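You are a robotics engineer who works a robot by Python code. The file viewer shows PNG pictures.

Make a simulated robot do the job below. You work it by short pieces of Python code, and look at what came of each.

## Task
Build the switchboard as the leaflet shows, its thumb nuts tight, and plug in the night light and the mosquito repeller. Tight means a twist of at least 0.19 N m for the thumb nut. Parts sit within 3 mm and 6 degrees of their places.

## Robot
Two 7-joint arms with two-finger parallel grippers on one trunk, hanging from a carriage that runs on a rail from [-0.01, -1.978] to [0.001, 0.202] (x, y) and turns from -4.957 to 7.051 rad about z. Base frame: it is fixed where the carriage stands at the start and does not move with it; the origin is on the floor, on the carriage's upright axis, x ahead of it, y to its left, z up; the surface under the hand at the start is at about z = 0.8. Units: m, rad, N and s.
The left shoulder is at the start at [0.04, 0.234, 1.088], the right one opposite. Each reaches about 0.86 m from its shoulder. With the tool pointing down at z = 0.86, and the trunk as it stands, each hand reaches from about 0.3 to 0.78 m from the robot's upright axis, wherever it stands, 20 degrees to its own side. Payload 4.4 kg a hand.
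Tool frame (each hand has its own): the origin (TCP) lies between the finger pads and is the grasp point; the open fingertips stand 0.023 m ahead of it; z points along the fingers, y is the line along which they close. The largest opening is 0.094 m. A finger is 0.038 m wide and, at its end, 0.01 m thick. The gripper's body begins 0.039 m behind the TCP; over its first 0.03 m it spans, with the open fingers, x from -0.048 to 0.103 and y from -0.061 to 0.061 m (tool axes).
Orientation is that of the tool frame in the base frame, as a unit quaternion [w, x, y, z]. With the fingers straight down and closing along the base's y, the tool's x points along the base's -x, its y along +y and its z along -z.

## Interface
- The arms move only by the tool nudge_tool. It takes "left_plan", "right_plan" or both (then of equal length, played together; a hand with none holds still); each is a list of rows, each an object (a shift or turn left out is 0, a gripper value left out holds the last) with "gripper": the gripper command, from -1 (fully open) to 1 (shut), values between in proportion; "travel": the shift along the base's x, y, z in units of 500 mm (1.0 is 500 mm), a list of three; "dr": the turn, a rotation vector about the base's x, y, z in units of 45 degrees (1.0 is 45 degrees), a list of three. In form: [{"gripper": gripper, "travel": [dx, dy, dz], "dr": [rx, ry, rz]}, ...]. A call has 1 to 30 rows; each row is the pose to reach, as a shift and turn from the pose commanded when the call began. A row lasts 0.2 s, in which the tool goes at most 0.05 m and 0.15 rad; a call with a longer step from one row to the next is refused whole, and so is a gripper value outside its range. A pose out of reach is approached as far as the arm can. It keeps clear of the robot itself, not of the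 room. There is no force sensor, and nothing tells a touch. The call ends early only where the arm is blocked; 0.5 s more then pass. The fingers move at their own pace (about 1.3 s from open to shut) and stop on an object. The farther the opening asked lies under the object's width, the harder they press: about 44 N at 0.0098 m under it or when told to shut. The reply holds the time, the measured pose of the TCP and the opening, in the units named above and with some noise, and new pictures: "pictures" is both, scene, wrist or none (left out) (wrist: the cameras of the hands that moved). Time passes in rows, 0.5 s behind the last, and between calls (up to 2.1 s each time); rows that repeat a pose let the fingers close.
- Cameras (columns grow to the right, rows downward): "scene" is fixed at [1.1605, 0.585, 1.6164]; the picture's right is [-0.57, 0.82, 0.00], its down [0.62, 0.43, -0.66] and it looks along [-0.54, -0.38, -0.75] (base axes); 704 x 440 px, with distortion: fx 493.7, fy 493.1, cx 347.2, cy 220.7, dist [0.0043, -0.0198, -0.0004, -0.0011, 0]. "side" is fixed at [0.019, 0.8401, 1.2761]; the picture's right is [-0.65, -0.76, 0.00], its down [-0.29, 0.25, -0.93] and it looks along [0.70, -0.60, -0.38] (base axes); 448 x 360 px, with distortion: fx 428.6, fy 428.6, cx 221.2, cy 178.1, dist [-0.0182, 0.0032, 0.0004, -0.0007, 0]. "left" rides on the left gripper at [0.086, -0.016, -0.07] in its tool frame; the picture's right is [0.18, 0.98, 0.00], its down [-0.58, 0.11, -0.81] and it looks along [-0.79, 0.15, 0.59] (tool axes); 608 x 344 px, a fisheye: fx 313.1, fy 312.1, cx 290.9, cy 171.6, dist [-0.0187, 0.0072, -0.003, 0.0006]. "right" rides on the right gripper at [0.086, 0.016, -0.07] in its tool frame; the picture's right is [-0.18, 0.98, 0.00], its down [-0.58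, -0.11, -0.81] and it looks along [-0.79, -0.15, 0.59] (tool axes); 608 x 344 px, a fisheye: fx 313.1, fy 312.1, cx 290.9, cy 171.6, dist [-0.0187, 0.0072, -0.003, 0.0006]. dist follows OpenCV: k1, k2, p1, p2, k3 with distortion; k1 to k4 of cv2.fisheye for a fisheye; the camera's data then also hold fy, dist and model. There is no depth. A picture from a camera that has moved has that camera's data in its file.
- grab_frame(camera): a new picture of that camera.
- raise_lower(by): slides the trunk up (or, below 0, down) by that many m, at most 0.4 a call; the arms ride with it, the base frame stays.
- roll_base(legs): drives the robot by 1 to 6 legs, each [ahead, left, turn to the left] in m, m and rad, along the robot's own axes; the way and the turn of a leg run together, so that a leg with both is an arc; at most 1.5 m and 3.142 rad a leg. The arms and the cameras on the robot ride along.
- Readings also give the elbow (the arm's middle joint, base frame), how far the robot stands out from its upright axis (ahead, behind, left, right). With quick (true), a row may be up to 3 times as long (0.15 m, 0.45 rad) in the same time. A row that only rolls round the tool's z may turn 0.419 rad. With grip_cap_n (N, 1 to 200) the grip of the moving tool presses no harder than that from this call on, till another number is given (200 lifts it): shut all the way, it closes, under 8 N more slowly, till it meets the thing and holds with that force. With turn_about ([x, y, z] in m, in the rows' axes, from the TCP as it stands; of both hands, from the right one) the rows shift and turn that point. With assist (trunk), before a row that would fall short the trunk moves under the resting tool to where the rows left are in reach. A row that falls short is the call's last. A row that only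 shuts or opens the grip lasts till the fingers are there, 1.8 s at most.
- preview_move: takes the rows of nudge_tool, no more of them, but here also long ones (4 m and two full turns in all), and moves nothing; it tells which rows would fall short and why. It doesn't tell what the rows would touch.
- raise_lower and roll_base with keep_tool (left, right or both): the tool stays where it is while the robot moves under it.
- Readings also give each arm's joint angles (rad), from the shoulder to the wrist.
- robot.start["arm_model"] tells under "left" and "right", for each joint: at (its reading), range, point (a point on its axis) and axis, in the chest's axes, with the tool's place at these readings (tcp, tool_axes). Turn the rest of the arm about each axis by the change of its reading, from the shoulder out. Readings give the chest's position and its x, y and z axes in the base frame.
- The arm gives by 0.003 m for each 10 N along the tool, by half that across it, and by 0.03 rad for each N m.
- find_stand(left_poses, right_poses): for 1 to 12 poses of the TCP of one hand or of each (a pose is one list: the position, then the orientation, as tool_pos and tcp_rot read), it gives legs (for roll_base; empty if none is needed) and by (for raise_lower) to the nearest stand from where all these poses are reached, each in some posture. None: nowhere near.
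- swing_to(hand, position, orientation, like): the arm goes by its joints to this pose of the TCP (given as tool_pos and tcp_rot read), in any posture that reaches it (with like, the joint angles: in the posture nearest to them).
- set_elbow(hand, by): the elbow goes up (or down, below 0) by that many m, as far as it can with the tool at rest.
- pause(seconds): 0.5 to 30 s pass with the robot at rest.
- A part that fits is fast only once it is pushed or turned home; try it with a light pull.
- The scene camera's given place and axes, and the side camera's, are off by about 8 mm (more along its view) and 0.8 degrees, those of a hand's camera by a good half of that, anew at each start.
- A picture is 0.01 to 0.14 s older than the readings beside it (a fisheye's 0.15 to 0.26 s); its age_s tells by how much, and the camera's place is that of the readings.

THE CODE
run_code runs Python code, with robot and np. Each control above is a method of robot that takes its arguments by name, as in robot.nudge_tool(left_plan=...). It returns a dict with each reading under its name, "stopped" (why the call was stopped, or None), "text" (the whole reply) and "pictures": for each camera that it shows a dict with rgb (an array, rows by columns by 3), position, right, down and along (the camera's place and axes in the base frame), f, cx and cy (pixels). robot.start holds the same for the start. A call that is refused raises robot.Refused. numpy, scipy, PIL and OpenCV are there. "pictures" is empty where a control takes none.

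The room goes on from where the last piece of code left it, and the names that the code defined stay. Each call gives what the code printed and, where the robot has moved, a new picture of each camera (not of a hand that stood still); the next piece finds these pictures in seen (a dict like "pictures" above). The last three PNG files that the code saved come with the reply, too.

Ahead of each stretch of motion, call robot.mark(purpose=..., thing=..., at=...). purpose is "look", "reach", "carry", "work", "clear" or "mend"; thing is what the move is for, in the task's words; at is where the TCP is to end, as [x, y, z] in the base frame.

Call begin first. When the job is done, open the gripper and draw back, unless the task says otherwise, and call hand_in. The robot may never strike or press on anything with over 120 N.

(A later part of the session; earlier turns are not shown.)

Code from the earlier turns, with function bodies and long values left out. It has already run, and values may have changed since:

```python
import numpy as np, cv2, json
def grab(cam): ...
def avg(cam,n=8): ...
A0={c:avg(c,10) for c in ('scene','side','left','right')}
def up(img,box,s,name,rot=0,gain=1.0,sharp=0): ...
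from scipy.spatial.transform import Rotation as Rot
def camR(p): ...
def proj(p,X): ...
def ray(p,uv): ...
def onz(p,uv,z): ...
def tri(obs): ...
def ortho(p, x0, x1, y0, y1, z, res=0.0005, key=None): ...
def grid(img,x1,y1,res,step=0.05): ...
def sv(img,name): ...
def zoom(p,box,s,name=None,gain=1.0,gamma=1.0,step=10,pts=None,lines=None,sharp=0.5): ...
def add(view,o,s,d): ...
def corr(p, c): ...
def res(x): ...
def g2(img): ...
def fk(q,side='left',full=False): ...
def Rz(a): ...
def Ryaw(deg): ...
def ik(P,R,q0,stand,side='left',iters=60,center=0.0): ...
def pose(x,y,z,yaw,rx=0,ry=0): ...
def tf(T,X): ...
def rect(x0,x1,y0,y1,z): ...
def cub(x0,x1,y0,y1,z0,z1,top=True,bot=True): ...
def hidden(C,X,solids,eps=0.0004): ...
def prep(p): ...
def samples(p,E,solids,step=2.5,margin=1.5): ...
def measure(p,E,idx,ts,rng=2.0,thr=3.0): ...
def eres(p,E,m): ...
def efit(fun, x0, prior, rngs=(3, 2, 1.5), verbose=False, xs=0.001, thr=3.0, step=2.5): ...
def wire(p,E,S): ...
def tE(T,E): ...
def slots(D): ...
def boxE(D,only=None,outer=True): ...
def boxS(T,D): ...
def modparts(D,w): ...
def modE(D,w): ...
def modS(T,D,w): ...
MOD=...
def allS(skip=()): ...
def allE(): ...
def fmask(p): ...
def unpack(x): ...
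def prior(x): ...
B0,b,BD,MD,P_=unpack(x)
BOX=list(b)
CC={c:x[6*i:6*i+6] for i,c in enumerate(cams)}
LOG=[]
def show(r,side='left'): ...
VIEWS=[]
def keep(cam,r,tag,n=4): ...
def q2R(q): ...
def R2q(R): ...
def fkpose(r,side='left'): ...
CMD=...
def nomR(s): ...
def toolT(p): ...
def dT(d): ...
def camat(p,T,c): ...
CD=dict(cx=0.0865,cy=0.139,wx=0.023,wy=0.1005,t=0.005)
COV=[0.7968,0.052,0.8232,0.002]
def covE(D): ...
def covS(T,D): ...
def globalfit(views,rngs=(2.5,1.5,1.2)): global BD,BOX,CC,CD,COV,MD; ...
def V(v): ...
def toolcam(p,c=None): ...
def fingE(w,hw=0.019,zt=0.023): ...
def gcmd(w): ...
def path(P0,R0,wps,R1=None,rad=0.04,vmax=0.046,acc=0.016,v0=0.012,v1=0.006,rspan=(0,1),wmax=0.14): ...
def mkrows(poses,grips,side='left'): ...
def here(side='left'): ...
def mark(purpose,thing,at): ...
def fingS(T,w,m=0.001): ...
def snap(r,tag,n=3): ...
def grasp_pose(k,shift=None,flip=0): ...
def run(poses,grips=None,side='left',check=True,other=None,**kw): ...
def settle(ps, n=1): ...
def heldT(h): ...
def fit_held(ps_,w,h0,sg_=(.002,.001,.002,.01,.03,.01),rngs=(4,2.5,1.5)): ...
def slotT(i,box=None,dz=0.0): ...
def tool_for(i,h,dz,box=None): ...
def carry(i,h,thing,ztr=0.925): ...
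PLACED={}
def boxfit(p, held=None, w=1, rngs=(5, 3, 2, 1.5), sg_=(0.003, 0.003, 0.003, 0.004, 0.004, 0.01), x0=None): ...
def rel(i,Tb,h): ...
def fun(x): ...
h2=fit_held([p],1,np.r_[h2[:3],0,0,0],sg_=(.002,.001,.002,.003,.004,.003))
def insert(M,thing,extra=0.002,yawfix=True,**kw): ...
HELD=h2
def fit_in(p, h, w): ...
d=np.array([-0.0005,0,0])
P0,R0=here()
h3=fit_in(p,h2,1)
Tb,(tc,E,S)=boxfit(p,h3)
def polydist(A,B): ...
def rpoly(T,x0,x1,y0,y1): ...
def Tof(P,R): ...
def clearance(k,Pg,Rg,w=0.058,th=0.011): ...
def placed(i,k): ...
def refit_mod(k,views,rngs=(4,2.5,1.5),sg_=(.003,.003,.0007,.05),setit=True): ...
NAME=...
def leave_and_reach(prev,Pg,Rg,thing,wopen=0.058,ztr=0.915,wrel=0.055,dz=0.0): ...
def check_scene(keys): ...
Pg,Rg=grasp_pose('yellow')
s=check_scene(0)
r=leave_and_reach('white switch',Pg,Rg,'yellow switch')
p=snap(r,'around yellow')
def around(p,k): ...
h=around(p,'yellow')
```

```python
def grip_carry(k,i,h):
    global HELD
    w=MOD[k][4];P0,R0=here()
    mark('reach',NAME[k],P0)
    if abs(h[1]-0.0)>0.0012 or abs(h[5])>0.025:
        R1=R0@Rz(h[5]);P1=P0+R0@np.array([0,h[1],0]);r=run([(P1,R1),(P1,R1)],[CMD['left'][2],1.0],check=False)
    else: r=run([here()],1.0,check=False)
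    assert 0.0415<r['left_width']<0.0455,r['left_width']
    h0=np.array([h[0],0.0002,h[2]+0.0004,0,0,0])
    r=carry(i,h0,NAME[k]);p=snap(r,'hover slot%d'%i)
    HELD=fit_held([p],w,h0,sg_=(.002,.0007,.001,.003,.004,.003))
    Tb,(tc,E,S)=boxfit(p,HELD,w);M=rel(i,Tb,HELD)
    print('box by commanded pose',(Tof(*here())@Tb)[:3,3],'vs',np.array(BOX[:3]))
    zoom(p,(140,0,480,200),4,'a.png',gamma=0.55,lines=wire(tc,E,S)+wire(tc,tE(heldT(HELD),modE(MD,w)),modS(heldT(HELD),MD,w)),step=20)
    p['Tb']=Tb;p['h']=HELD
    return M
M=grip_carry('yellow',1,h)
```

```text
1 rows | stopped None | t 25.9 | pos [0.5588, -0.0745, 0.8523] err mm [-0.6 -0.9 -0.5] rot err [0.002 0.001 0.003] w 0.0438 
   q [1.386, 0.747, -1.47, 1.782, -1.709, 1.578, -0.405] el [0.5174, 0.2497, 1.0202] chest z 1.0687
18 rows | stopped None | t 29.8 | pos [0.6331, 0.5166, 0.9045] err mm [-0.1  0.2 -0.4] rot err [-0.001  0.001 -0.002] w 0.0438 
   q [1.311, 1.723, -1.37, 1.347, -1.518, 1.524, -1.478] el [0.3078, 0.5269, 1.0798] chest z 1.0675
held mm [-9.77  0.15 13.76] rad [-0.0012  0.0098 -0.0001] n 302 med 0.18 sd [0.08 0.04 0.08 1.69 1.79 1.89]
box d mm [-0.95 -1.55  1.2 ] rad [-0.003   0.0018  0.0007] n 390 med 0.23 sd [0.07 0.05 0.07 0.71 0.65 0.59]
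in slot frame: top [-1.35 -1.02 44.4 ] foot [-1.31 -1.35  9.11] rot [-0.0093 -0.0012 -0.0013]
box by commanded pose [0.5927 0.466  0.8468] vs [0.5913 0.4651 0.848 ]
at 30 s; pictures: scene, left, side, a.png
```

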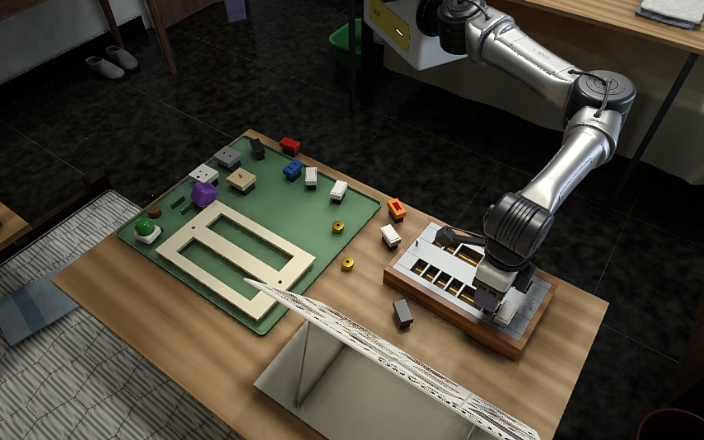

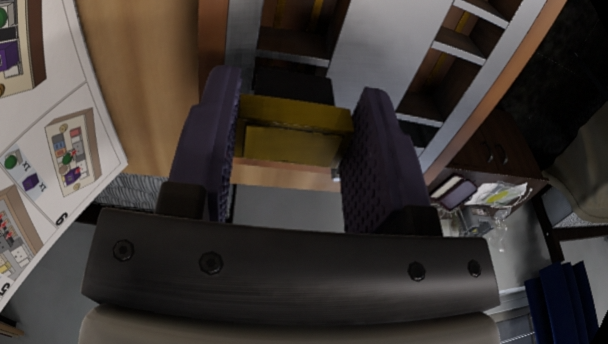

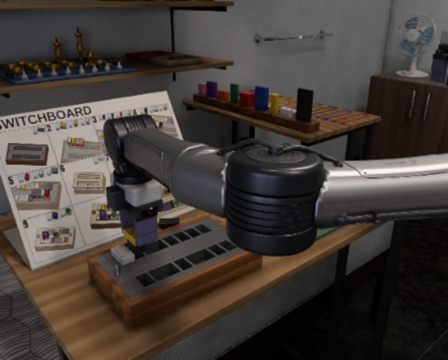

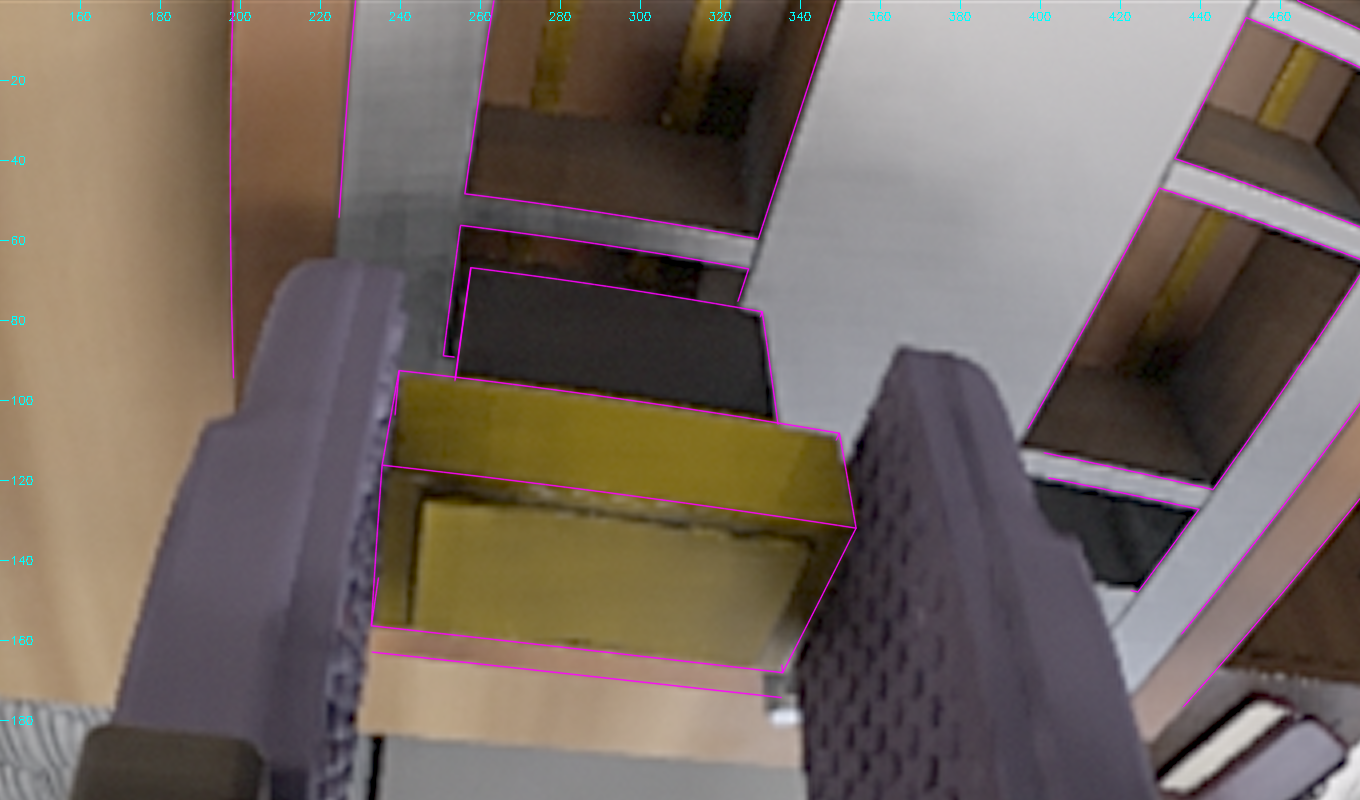

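```python
def enter(M,k,i,depth=0.006,gain=0.8):
    P0,R0=here();Rb=Rz(BOX[3]);foot=tf(M,[0,0,-MD['hh']-MD['bh']]);mid=0.6*foot+0.4*M[:3,3]
    d=Rb@np.array([-mid[0],-mid[1],0])*gain;yaw=-Rot.from_matrix(M[:3,:3]).as_rotvec()[2]*0.7
    R1=Rz(yaw)@R0;hh_=R0@np.r_[HELD[:2],0];d=d+hh_-Rz(yaw)@hh_
    zs=[foot[2]*0.4,foot[2]-0.001,foot[2]+0.003,foot[2]+depth-0.0003,foot[2]+depth]
    mark('carry',NAME[k],P0+d+[0,0,-(M[2,3]-MD['hh'])]);r=run([(P0+d+[0,0,-z],R1) for z in zs],1.0)
    p=snap(r,'enter slot%d'%i);w=MOD[k][4];h3=fit_in(p,HELD,w);Tb,(tc,E,S)=boxfit(p,h3,w);M2=rel(i,Tb,h3)
    zoom(p,(160,0,460,200),3,'a.png',gamma=0.55,lines=wire(tc,E,S),step=20)
    ok=tf(M2,[0,0,-MD['hh']-MD['bh']])[2]<-depth+0.003
    return M2,ok
def home(M2,k,i,extra=0.006):
    P0,R0=here();Rb=Rz(BOX[3]);d=Rb@np.array([-M2[0,3],-M2[1,3],0])*0.6;dz=MD['bh']-0.006
    zs=[0.005,0.011,dz,dz+extra*0.6,dz+extra,dz+extra]
    mark('work',NAME[k],P0+d+[0,0,-dz]);r=run([(P0+d+[0,0,-z],R0) for z in zs],1.0)
    p=snap(r,'home slot%d'%i);w=MOD[k][4];h3=fit_in(p,HELD,w);Tb,(tc,E,S)=boxfit(p,h3,w);M3=rel(i,Tb,h3)
    zoom(p,(160,0,460,200),4,'b.png',gamma=0.55,lines=wire(tc,E,S),step=20)
    return M3
M2,ok=enter(M,'yellow',1);print(ok)
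if ok: M3=home(M2,'yellow',1)
```

```text
5 rows | stopped None | t 31.1 | pos [0.634, 0.5171, 0.8903] err mm [-0.3 -0.2  0.5] rot err [ 0.     0.    -0.003] w 0.0438 
   q [1.292, 1.717, -1.396, 1.337, -1.506, 1.48, -1.485] el [0.3095, 0.5259, 1.0779] chest z 1.0675
held mm [-9.77  0.13 13.69] rad [-0.0015  0.0127 -0.0002] n 234 med 0.17
box d mm [-0.29 -0.21 -0.42] rad [0.0035 0.0015 0.0035] n 420 med 0.24 sd [0.07 0.04 0.06 0.52 0.58 0.69]
in slot frame: top [ 0.78  0.84 28.89] foot [ 0.63  0.46 -6.41] rot [-0.0107  0.0042  0.0024]
True
6 rows | stopped None | t 32.4 | pos [0.6356, 0.5174, 0.8742] err mm [1.7 0.5 6.5] rot err [ 0.003 -0.    -0.003] w 0.0438 
   q [1.267, 1.712, -1.424, 1.339, -1.494, 1.431, -1.482] el [0.3056, 0.5226, 1.079] chest z 1.067
held mm [-9.67  0.4  13.45] rad [-0.0003  0.0097 -0.0006] n 233 med 0.13
box d mm [-1.04 -0.94 -0.54] rad [ 0.0008  0.0013 -0.0006] n 416 med 0.25 sd [0.09 0.04 0.05 0.55 0.62 0.92]
in slot frame: top [ 0.75  0.42 13.17] foot [  0.73   0.22 -22.13] rot [-0.0056  0.0006  0.0001]
at 32 s; pictures: scene, left, side, a.png, b.png
```

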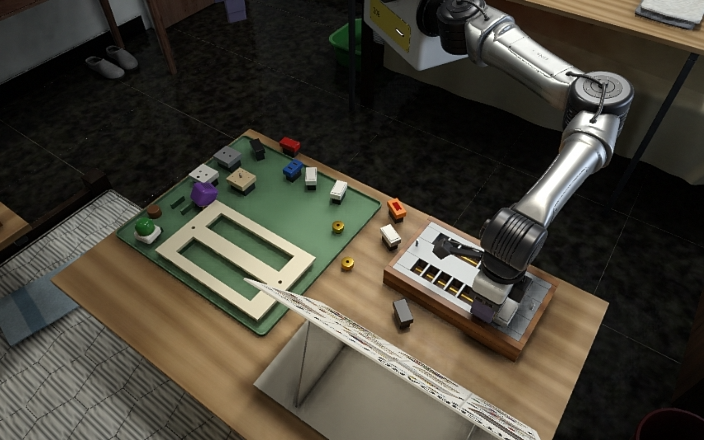

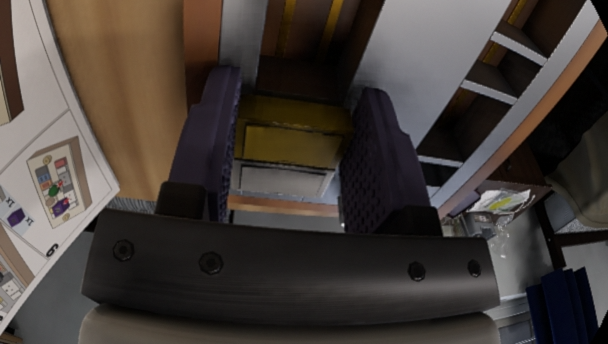

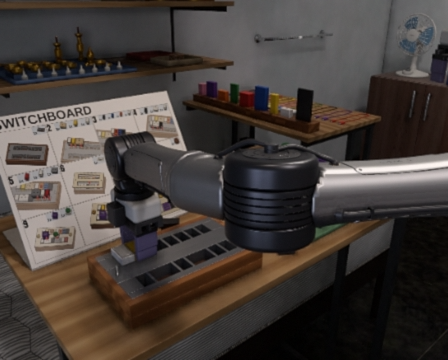

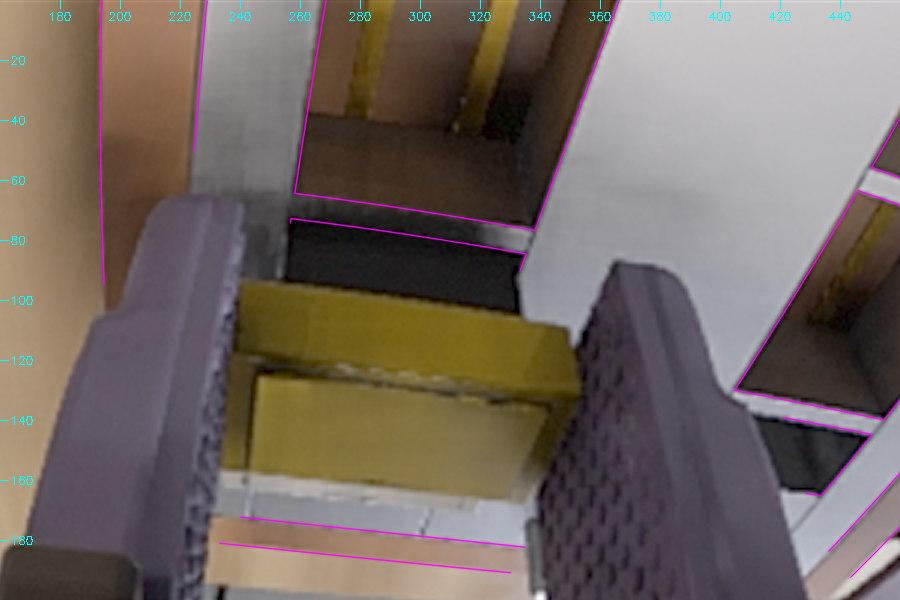

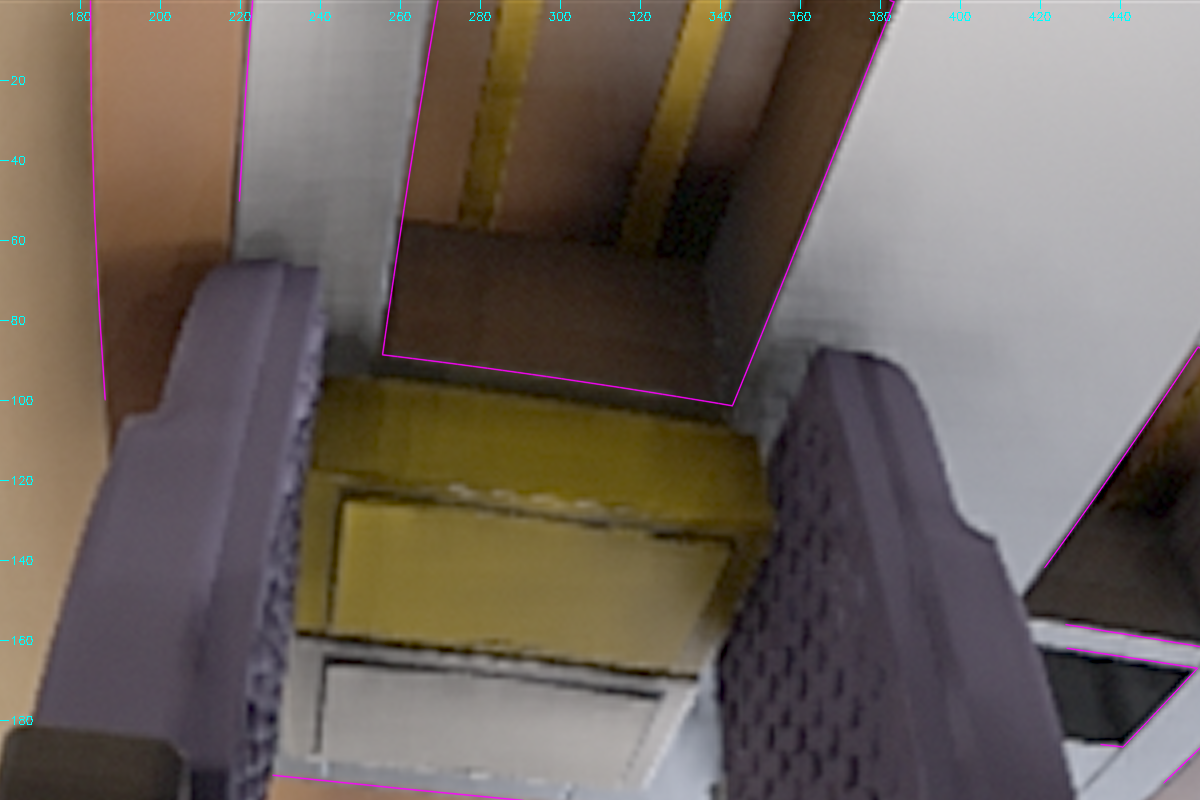

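```python
def enter(M,k,i,depth=0.006,drift=(0.0006,0.0005)):
    P0,R0=here();Rb=Rz(BOX[3]);foot=tf(M,[0,0,-MD['hh']-MD['bh']]);mid=0.6*foot+0.4*M[:3,3]
    d=Rb@np.array([-mid[0]-drift[0],-mid[1]-drift[1],0]);yaw=-Rot.from_matrix(M[:3,:3]).as_rotvec()[2]*0.7
    R1=Rz(yaw)@R0;hh_=R0@np.r_[HELD[:2],0];d=d+hh_-Rz(yaw)@hh_;print('correction',(d*1000).round(2))
    f=foot[2]-0.0005;zs=[f*0.4,f-0.001,f+0.003,f+depth-0.0003,f+depth]
    mark('carry',NAME[k],P0+d+[0,0,-(M[2,3]-MD['hh'])]);r=run([(P0+d+[0,0,-z],R1) for z in zs],1.0)
    p=snap(r,'enter slot%d'%i);w=MOD[k][4];h3=fit_in(p,HELD,w);Tb,(tc,E,S)=boxfit(p,h3,w);M2=rel(i,Tb,h3)
    zoom(p,(160,0,460,200),3,'a.png',gamma=0.55,lines=wire(tc,E,S),step=20)
    ok=tf(M2,[0,0,-MD['hh']-MD['bh']])[2]<-depth+0.003
    return M2,ok
def home(M2,k,i,extra=0.0065):
    P0,R0=here();Rb=Rz(BOX[3]);d=Rb@np.array([0.0003-M2[0,3],0.0003-M2[1,3],0])*0.7;dz=MD['bh']-0.006
    zs=[0.005,0.011,dz,dz+extra*0.6,dz+extra,dz+extra]
    mark('work',NAME[k],P0+d+[0,0,-dz]);r=run([(P0+d+[0,0,-z],R0) for z in zs],1.0)
    p=snap(r,'home slot%d'%i);w=MOD[k][4];h3=fit_in(p,HELD,w);Tb,(tc,E,S)=boxfit(p,h3,w);M3=rel(i,Tb,h3)
    zoom(p,(160,0,460,200),4,'b.png',gamma=0.55,lines=wire(tc,E,S),step=20)
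    return M3
def next_pick(prev,k,views=(),flip=0,shift=None,wopen=0.058,dz=0.0):
    s=check_scene(0);x=refit_mod(k,[s],setit=False)
    assert np.linalg.norm(x[:2]-np.array(MOD[k][:2]))<0.003
    if views: refit_mod(k,list(views)+[A0['scene'],A0['side']])
    Pg,Rg=grasp_pose(k,shift,flip);print(Pg,clearance(k,Pg,Rg,wopen))
    r=leave_and_reach(NAME[prev],Pg,Rg,NAME[k],wopen=wopen,dz=dz)
    p=snap(r,'around '+k);return around(p,k)
def tagged(*t): return [v for v in VIEWS if v['tag'] in t]
placed(1,'yellow')
h=next_pick('yellow','dim',tagged('around yellow','turned'))
```

```text
dim moved mm [ 0.1 -0.2  0. ] deg 0.4 n 71 med 0.07
dim moved mm [-0.7  0.1 -0.5] deg 0.27 n 478 med 0.25
[ 0.6348 -0.0757  0.8528] {}
2 rows | stopped None | t 33.5 | pos [0.634, 0.5161, 0.8737] err mm [ 0.1 -0.8 -0.5] rot err [ 0.003 -0.    -0.003] w 0.0545 
   q [1.265, 1.712, -1.421, 1.339, -1.496, 1.433, -1.48] el [0.3091, 0.5226, 1.0754] chest z 1.0682
19 rows | stopped None | t 37.5 | pos [0.6352, -0.0765, 0.8522] err mm [ 0.4 -0.8 -0.6] rot err [0.001 0.001 0.003] w 0.0578 
   q [1.407, 0.691, -1.464, 1.496, -1.695, 1.566, -0.267] el [0.5173, 0.2268, 1.0223] chest z 1.067
around: mm [ 0.21  0.22 14.24] rad [-0.0042  0.0022  0.0029] n 317 med 0.12
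at 38 s; pictures: scene, left, side, a.png
```

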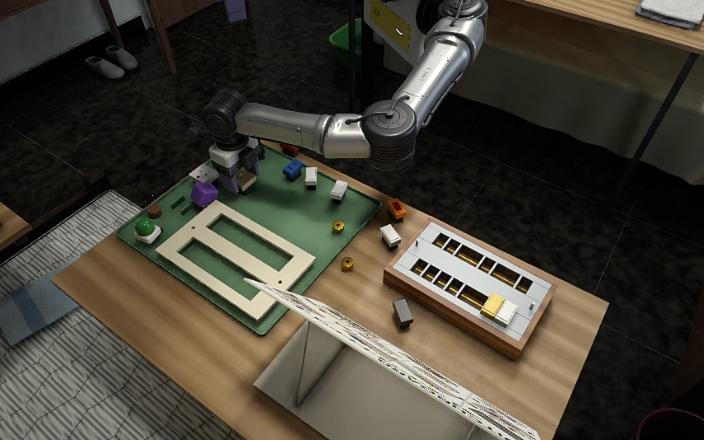

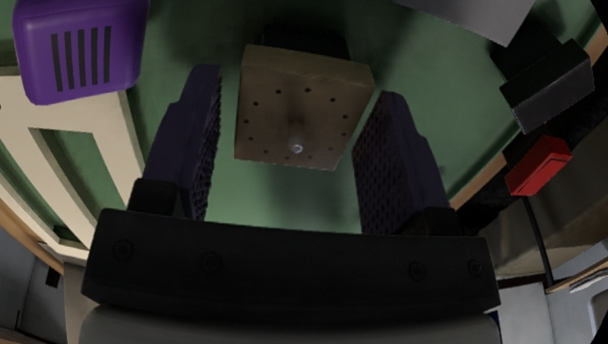

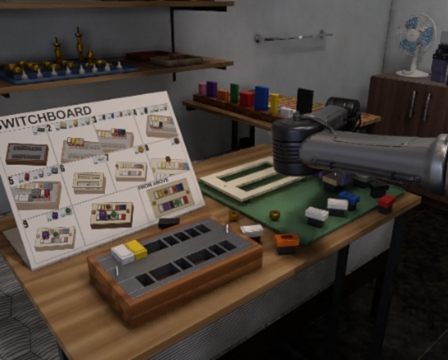

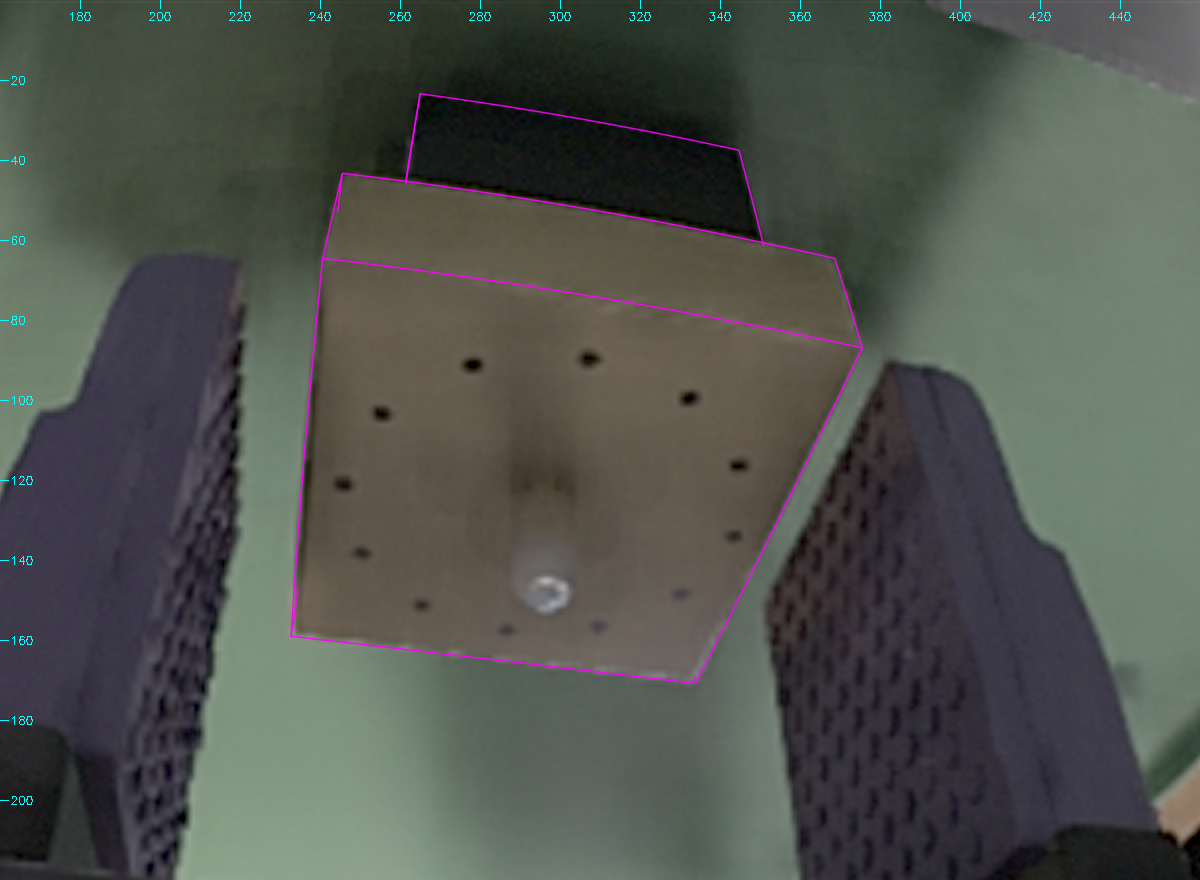

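```python
M=grip_carry('dim',2,h)
```

```text
1 rows | stopped None | t 39.1 | pos [0.6351, -0.0765, 0.8521] err mm [ 0.3 -0.8 -0.7] rot err [0.001 0.001 0.003] w 0.0438 
   q [1.407, 0.691, -1.464, 1.496, -1.695, 1.566, -0.267] el [0.5173, 0.2268, 1.0223] chest z 1.067
18 rows | stopped None | t 43.0 | pos [0.6317, 0.4889, 0.9059] err mm [-0.6  0.   0. ] rot err [-0.001 -0.001  0.001] w 0.0438 
   q [1.309, 1.719, -1.361, 1.426, -1.524, 1.527, -1.393] el [0.31, 0.5261, 1.0781] chest z 1.0665
held mm [ 0.08  0.14 13.84] rad [-0.     -0.0082 -0.0063] n 360 med 0.26 sd [0.05 0.03 0.06 1.49 0.88 1.2 ]
box d mm [-0.93 -0.22  1.92] rad [-0.0003  0.0017  0.0005] n 368 med 0.24 sd [0.05 0.06 0.08 0.75 0.5  0.48]
in slot frame: top [-0.4  -0.95 46.13] foot [-0.37 -0.65 10.83] rot [ 0.0083 -0.0008  0.0084]
box by commanded pose [0.5917 0.4662 0.846 ] vs [0.5913 0.4651 0.848 ]
at 43 s; pictures: scene, left, side, a.png
```

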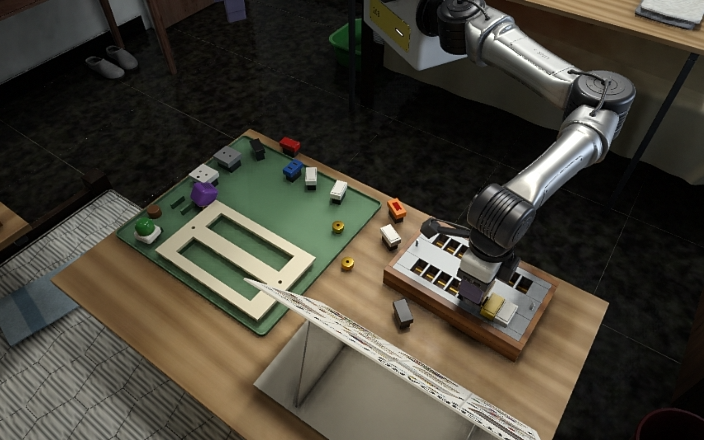

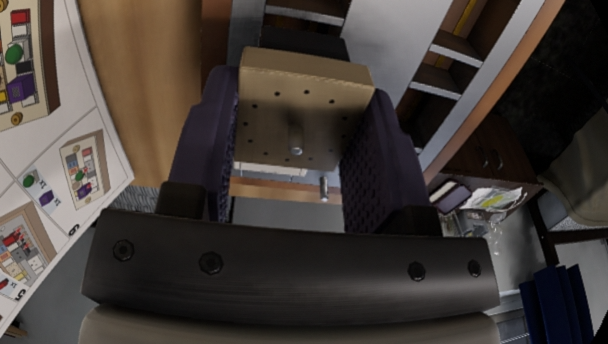

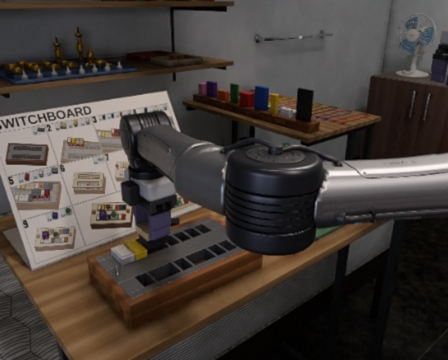

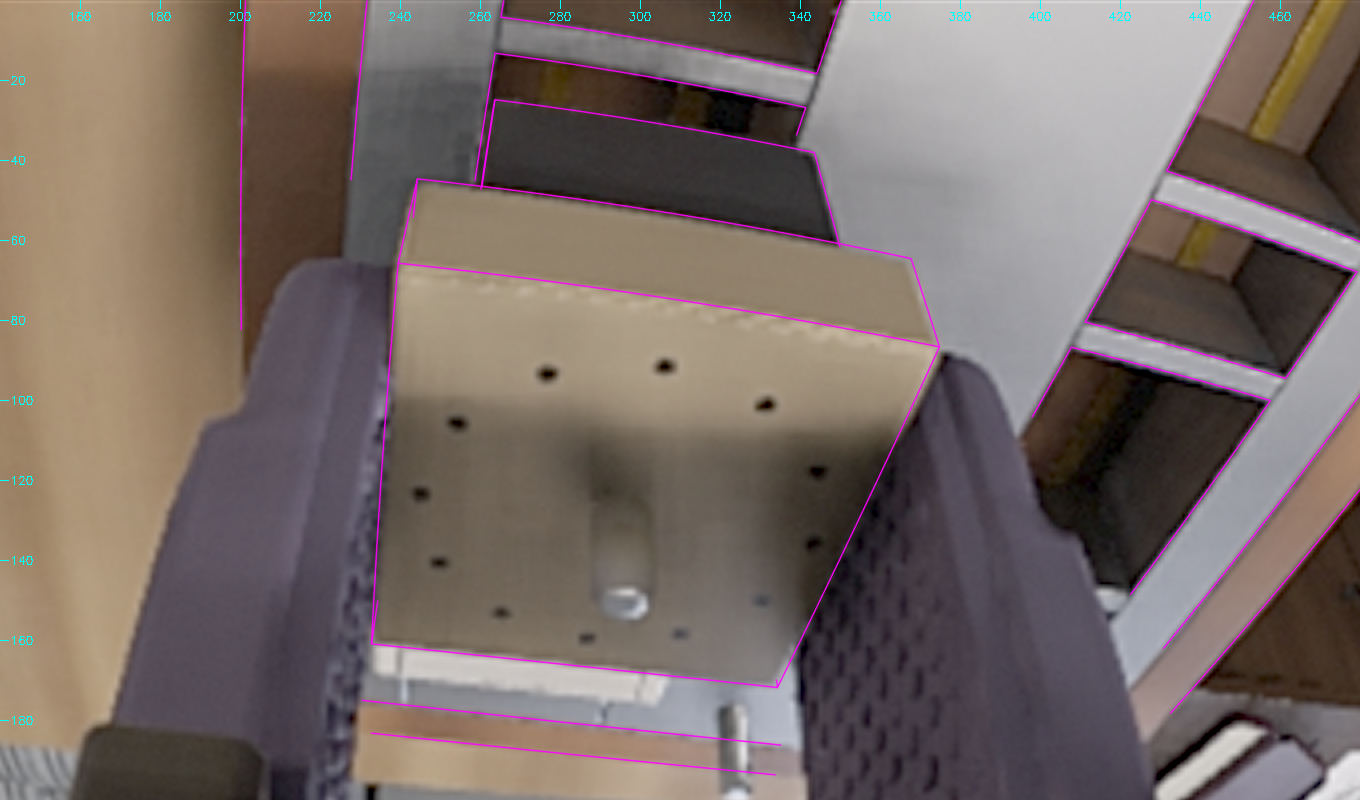

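```python
ZB=0.8474
def enter(M,k,i,depth=0.006,drift=(0.0006,0.0005)):
    P0,R0=here();Rb=Rz(BOX[3]);foot=tf(M,[0,0,-MD['hh']-MD['bh']]);mid=0.6*foot+0.4*M[:3,3]
    d=Rb@np.array([-mid[0]-drift[0],-mid[1]-drift[1],0]);yaw=-Rot.from_matrix(M[:3,:3]).as_rotvec()[2]*0.7
    R1=Rz(yaw)@R0;hh_=R0@np.r_[HELD[:2],0];d=d+hh_-Rz(yaw)@hh_;print('correction',(d*1000).round(2))
    zs_=ZB+MD['hh']+HELD[2];f=P0[2]-zs_-MD['bh'];zs=[f*0.4,f-0.001,f+0.003,f+depth-0.0003,f+depth]
    mark('carry',NAME[k],np.r_[(P0+d)[:2],zs_]);r=run([(P0+d+[0,0,-z],R1) for z in zs],1.0)
    p=snap(r,'enter slot%d'%i);w=MOD[k][4];h3=fit_in(p,HELD,w);Tb,(tc,E,S)=boxfit(p,h3,w);M2=rel(i,Tb,h3)
    zoom(p,(160,0,460,200),3,'a.png',gamma=0.55,lines=wire(tc,E,S),step=20)
    ok=tf(M2,[0,0,-MD['hh']-MD['bh']])[2]<-depth+0.003 and r['left_tool_pos'][2]-CMD['left'][0][2]<0.003
    return M2,ok
def put(M,k,i,**kw):
    M2,ok=enter(M,k,i,**kw);print('entered',ok)
    if ok:
        M3=home(M2,k,i)
        if abs(M3[2,3]-MD['hh'])<0.0008: placed(i,k);print('HOME');return True
    return False
put(M,'dim',2,drift=(0.0004,0.0005))
```

```text
correction [-0.01  0.27  0.  ]
5 rows | stopped None | t 44.1 | pos [0.6324, 0.4895, 0.8899] err mm [ 0.1  0.3 -0.6] rot err [-0.003  0.     0.001] w 0.0438 
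   q [1.29, 1.717, -1.388, 1.424, -1.515, 1.482, -1.403] el [0.3113, 0.5259, 1.0802] chest z 1.0669
held mm [-0.03  0.   13.38] rad [ 0.0024 -0.0334 -0.0044] n 277 med 0.17
box d mm [-0.27 -0.43  3.64] rad [ 0.0005  0.0015 -0.0007] n 401 med 0.24 sd [0.04 0.05 0.06 0.66 0.42 0.46]
in slot frame: top [-0.15 -0.33 32.55] foot [-0.07  0.84 -2.73] rot [ 0.0332 -0.0024 -0.0012]
entered False
at 44 s; pictures: scene, left, side, a.png
```

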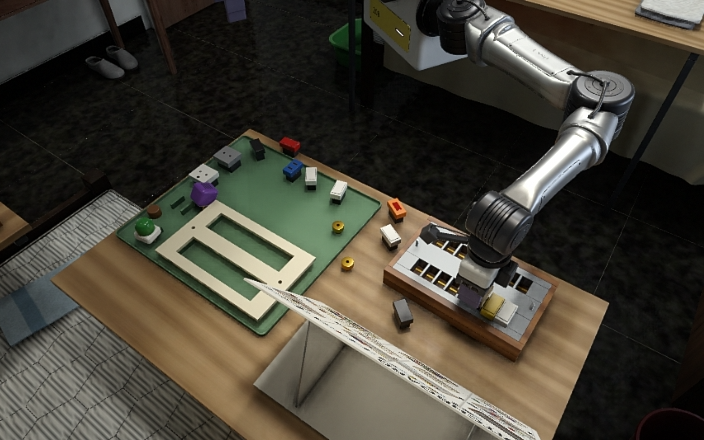

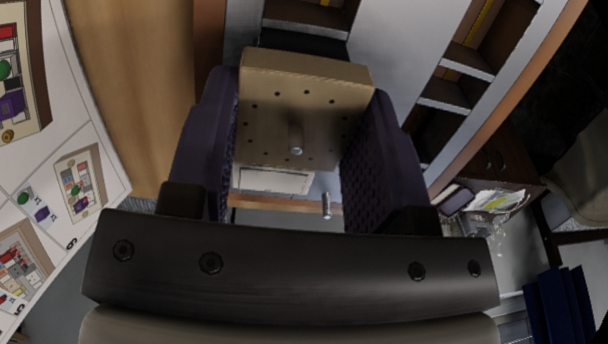

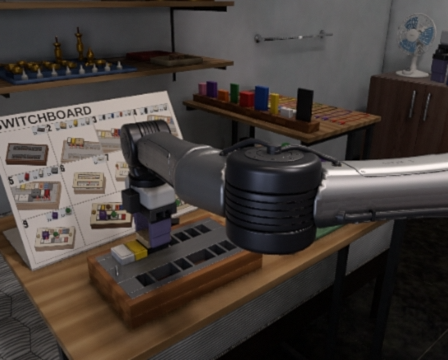

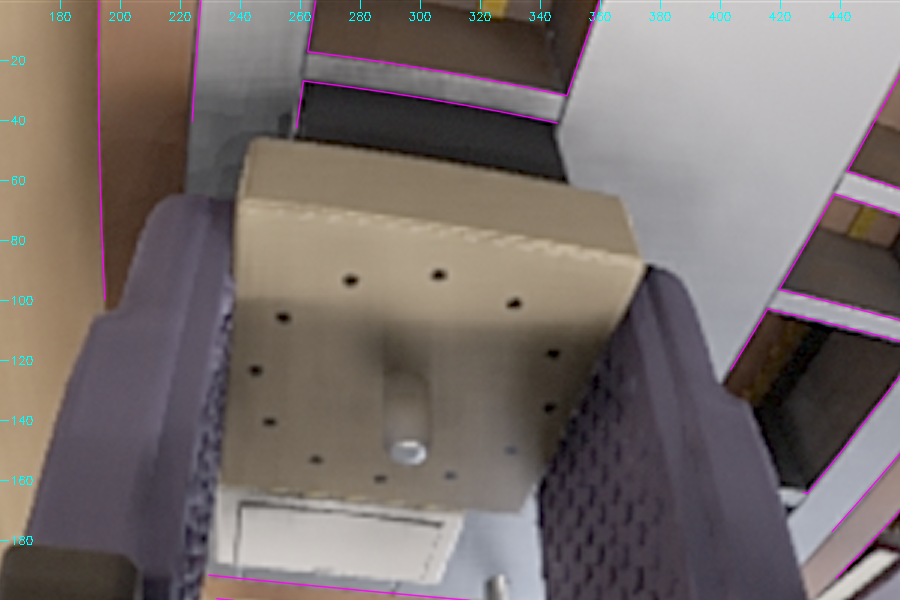

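```python
def fit_in(p,h,w):
    h0=np.array(h,float)
    def fun(x):
        T=heldT(x);(a,b),_=modparts(MD,w);return [(toolcam(p),tE(T,cub(a[0],b[0],a[1],b[1],a[2],b[2])),modS(T,MD,w)+fingS(np.eye(4),p['w']+0.003,0.0))]
    x,I=efit(fun,h0,lambda x:(x-h0)/np.array([.0002,.0003,.001,.001,.0007,.001]),rngs=(2.5,1.5),thr=1.5,step=2)
    print('held mm',(x[:3]*1000).round(2),'rad',x[3:].round(4),'n',I['n'],'med',round(I['med'],2));return x
def put(M,k,i,**kw):
    M2,ok=enter(M,k,i,**kw)
    ok=LOG[-1]['left_tool_pos'][2]-CMD['left'][0][2]<0.0025 and tf(M2,[0,0,-MD['hh']-MD['bh']])[2]<-0.0012;print('entered',ok)
    if ok:
        M3=home(M2,k,i)
        if abs(M3[2,3]-MD['hh'])<0.0008: placed(i,k);print('HOME');return True
    return False
M2=pose(0.0003,0.0003,0.03,0)
M3=home(M2,'dim',2)
```

```text
6 rows | stopped None | t 45.5 | pos [0.6334, 0.4892, 0.8759] err mm [1.1 0.  8. ] rot err [ 0.     0.    -0.001] w 0.0438 
   q [1.264, 1.712, -1.414, 1.422, -1.504, 1.435, -1.403] el [0.3093, 0.5246, 1.0811] chest z 1.0676
held mm [ 0.02  0.4  13.8 ] rad [ 0.0001 -0.0088 -0.0059] n 292 med 0.23
box d mm [-0.25 -0.53 -1.12] rad [ 0.0041 -0.0005  0.002 ] n 355 med 0.19 sd [0.05 0.03 0.07 0.59 0.56 0.43]
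in slot frame: top [ 0.17  0.23 13.03] foot [  0.03   0.55 -22.27] rot [0.0091 0.0041 0.0013]
at 46 s; pictures: scene, left, side, b.png
```

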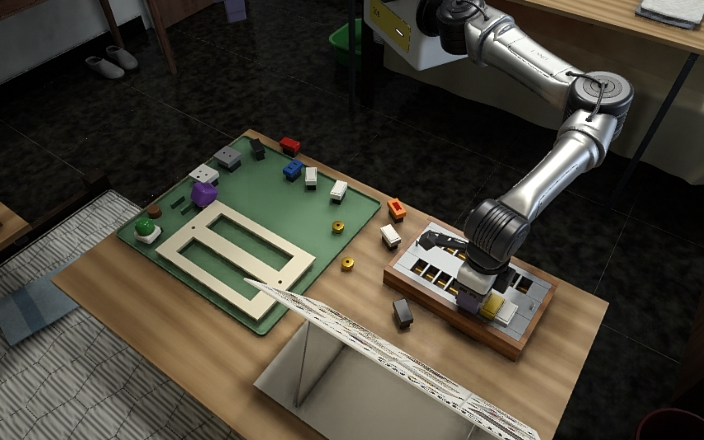

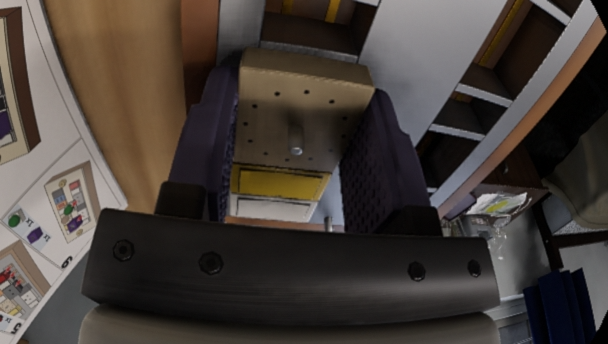

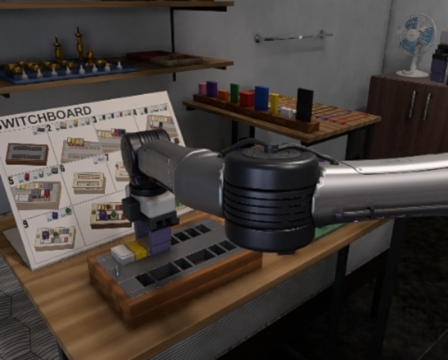

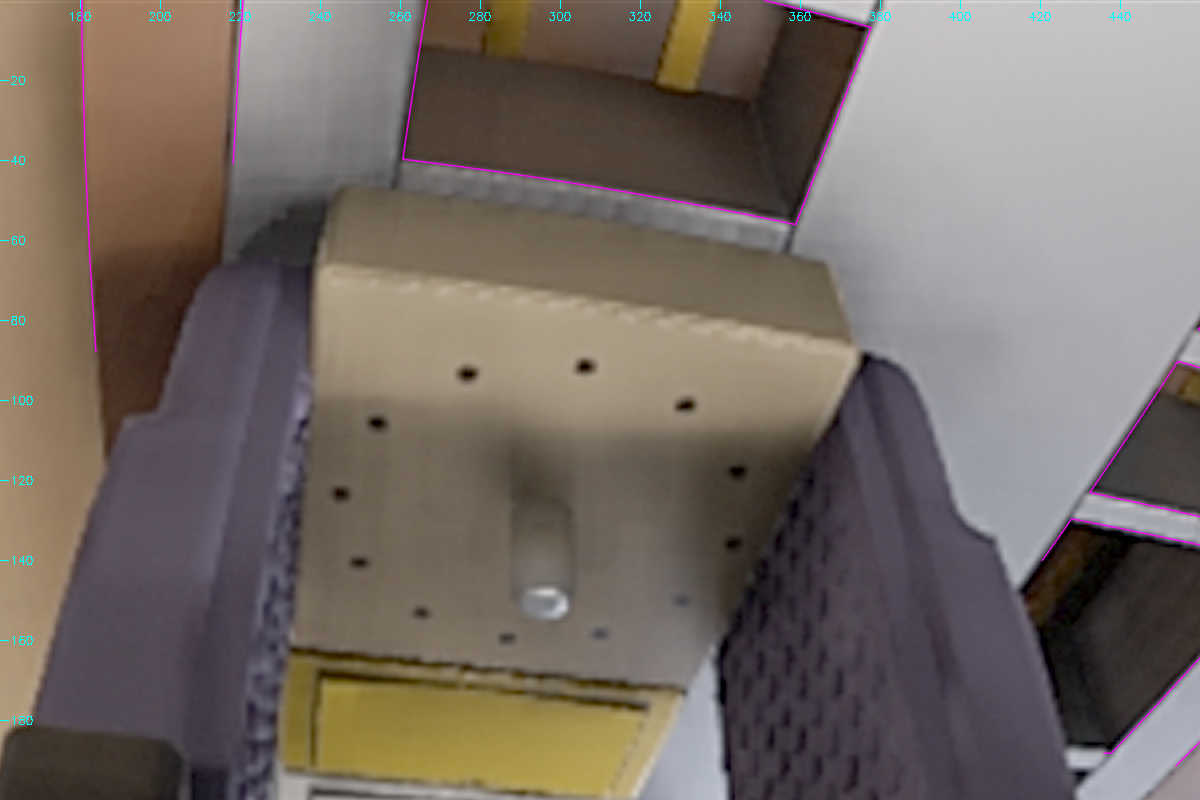

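```python
placed(2,'dim')
BOX[0]=0.5915;BOX[1]=0.4653
h=next_pick('dim','w4',wopen=0.055,dz=0.03)
p=VIEWS[-1]
zoom(p,(100,0,560,230),3.4,'b.png',gamma=0.55,lines=wire(camat(p,Tof(*here()),CC['left']),allE(),allS()+fingS(p['T'],p['w'])),step=20)
```

```text
w4 moved mm [0.  0.  0.1] deg -0.08 n 55 med 0.1
[0.5884 0.2799 0.8493] {'box': np.float64(4.5)}
2 rows | stopped None | t 46.4 | pos [0.6321, 0.4887, 0.8755] err mm [-0.2 -0.5 -0.4] rot err [ 0.     0.    -0.001] w 0.0547 
   q [1.262, 1.714, -1.407, 1.422, -1.506, 1.438, -1.403] el [0.3093, 0.5246, 1.0811] chest z 1.0671
13 rows | stopped None | t 49.3 | pos [0.5894, 0.2795, 0.88] err mm [ 1.  -0.4  0.7] rot err [ 0.002 -0.    -0.005] w 0.0547 
   q [1.192, 1.585, -1.271, 1.93, -1.595, 1.496, 0.361] el [0.3511, 0.5031, 1.0664] chest z 1.0672
around: mm [-10.29   0.75  45.83] rad [ 0.0033  0.0118 -0.0008] n 227 med 0.18
at 49 s; pictures: scene, left, side, a.png, b.png
```

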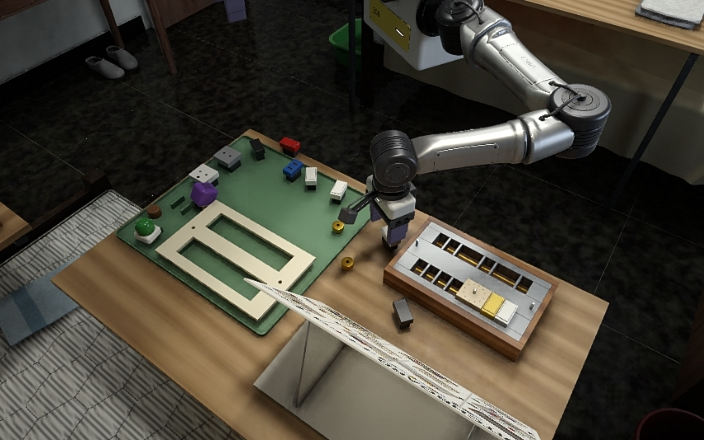

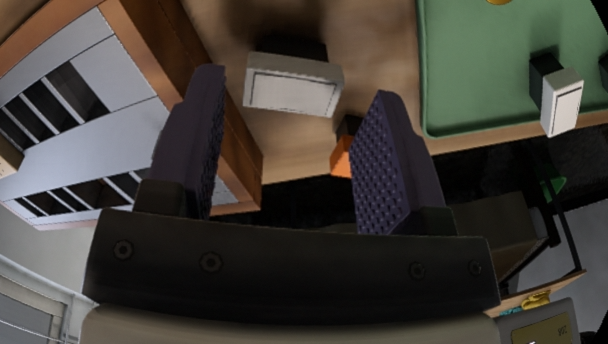

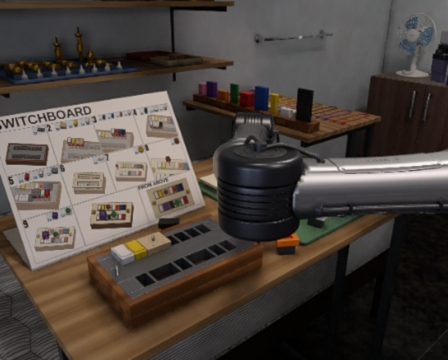

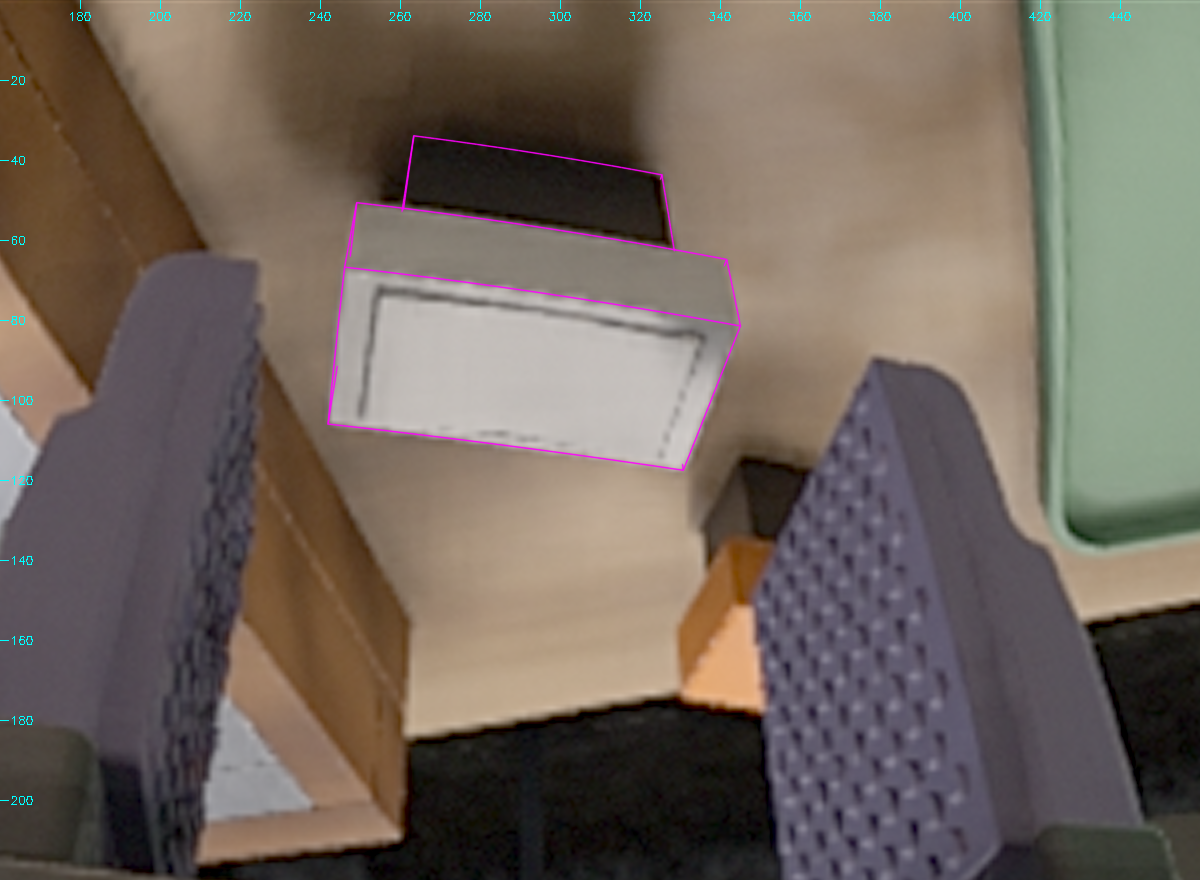

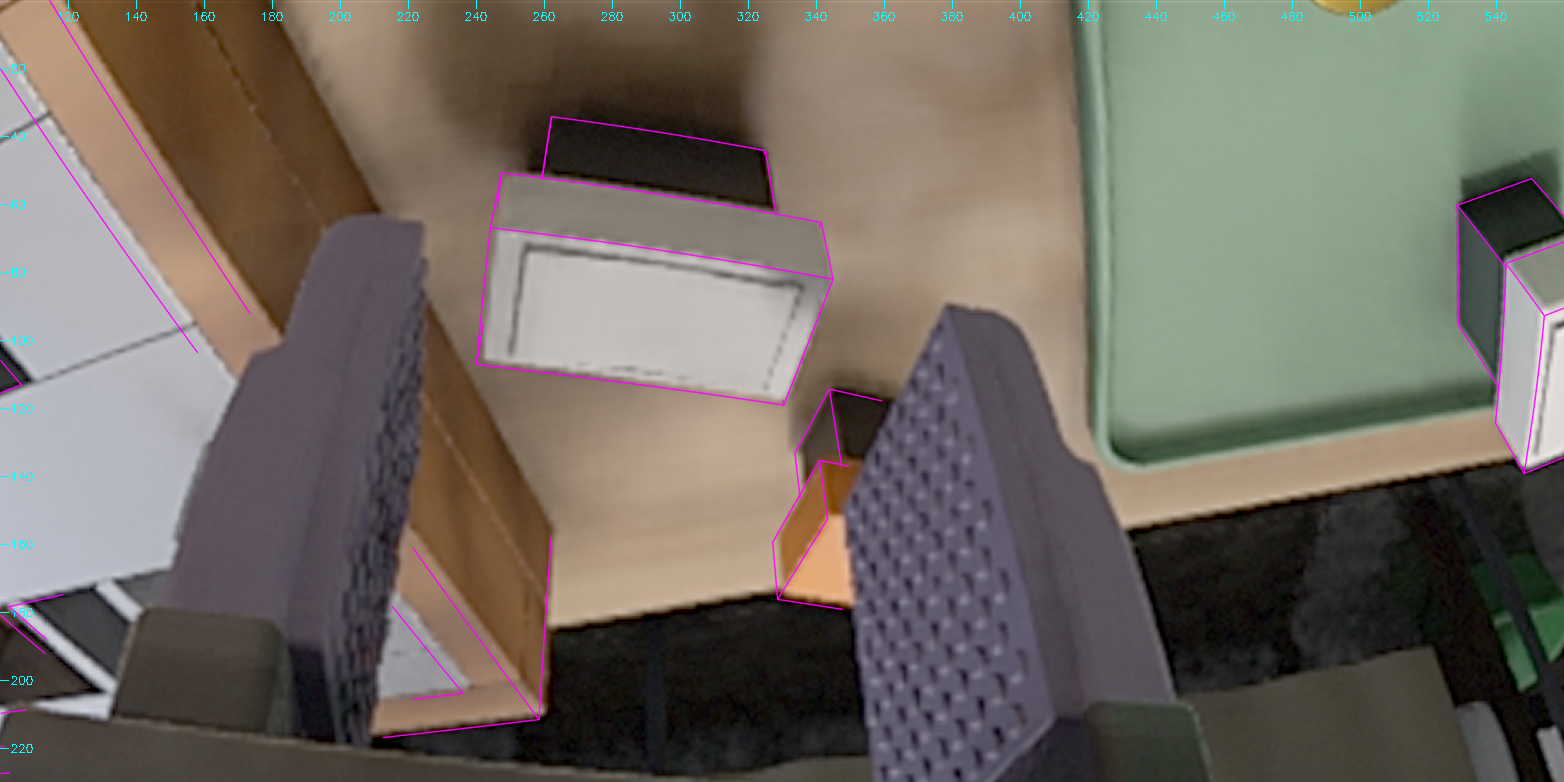

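```python
def descend(k,h,dz,xoff=0.0):
    P0,R0=here();P1=P0+R0@np.array([xoff,h[1],0])+[0,0,-dz];R1=R0@Rz(h[5]) if abs(h[5])>0.01 else R0
    ps=settle([(np.r_[P1[:2],P0[2]-dz*f],R1) for f in(0.2,0.55,0.85,1.0)])
    mark('reach',NAME[k],P1);r=run(ps);p=snap(r,'around2 '+k);return around(p,k)
h=descend('w4',h,0.0305)
```

```text
5 rows | stopped None | t 50.8 | pos [0.5887, 0.2791, 0.8466] err mm [ 0.6 -0.1 -2.2] rot err [ 0.002 -0.    -0.005] w 0.0547 
   q [1.141, 1.573, -1.306, 1.922, -1.628, 1.415, 0.365] el [0.3549, 0.4994, 1.066] chest z 1.0672
around: mm [-11.18  -0.64  13.45] rad [-0.0006  0.0105 -0.0017] n 281 med 0.18
at 51 s; pictures: scene, left, side, a.png
```

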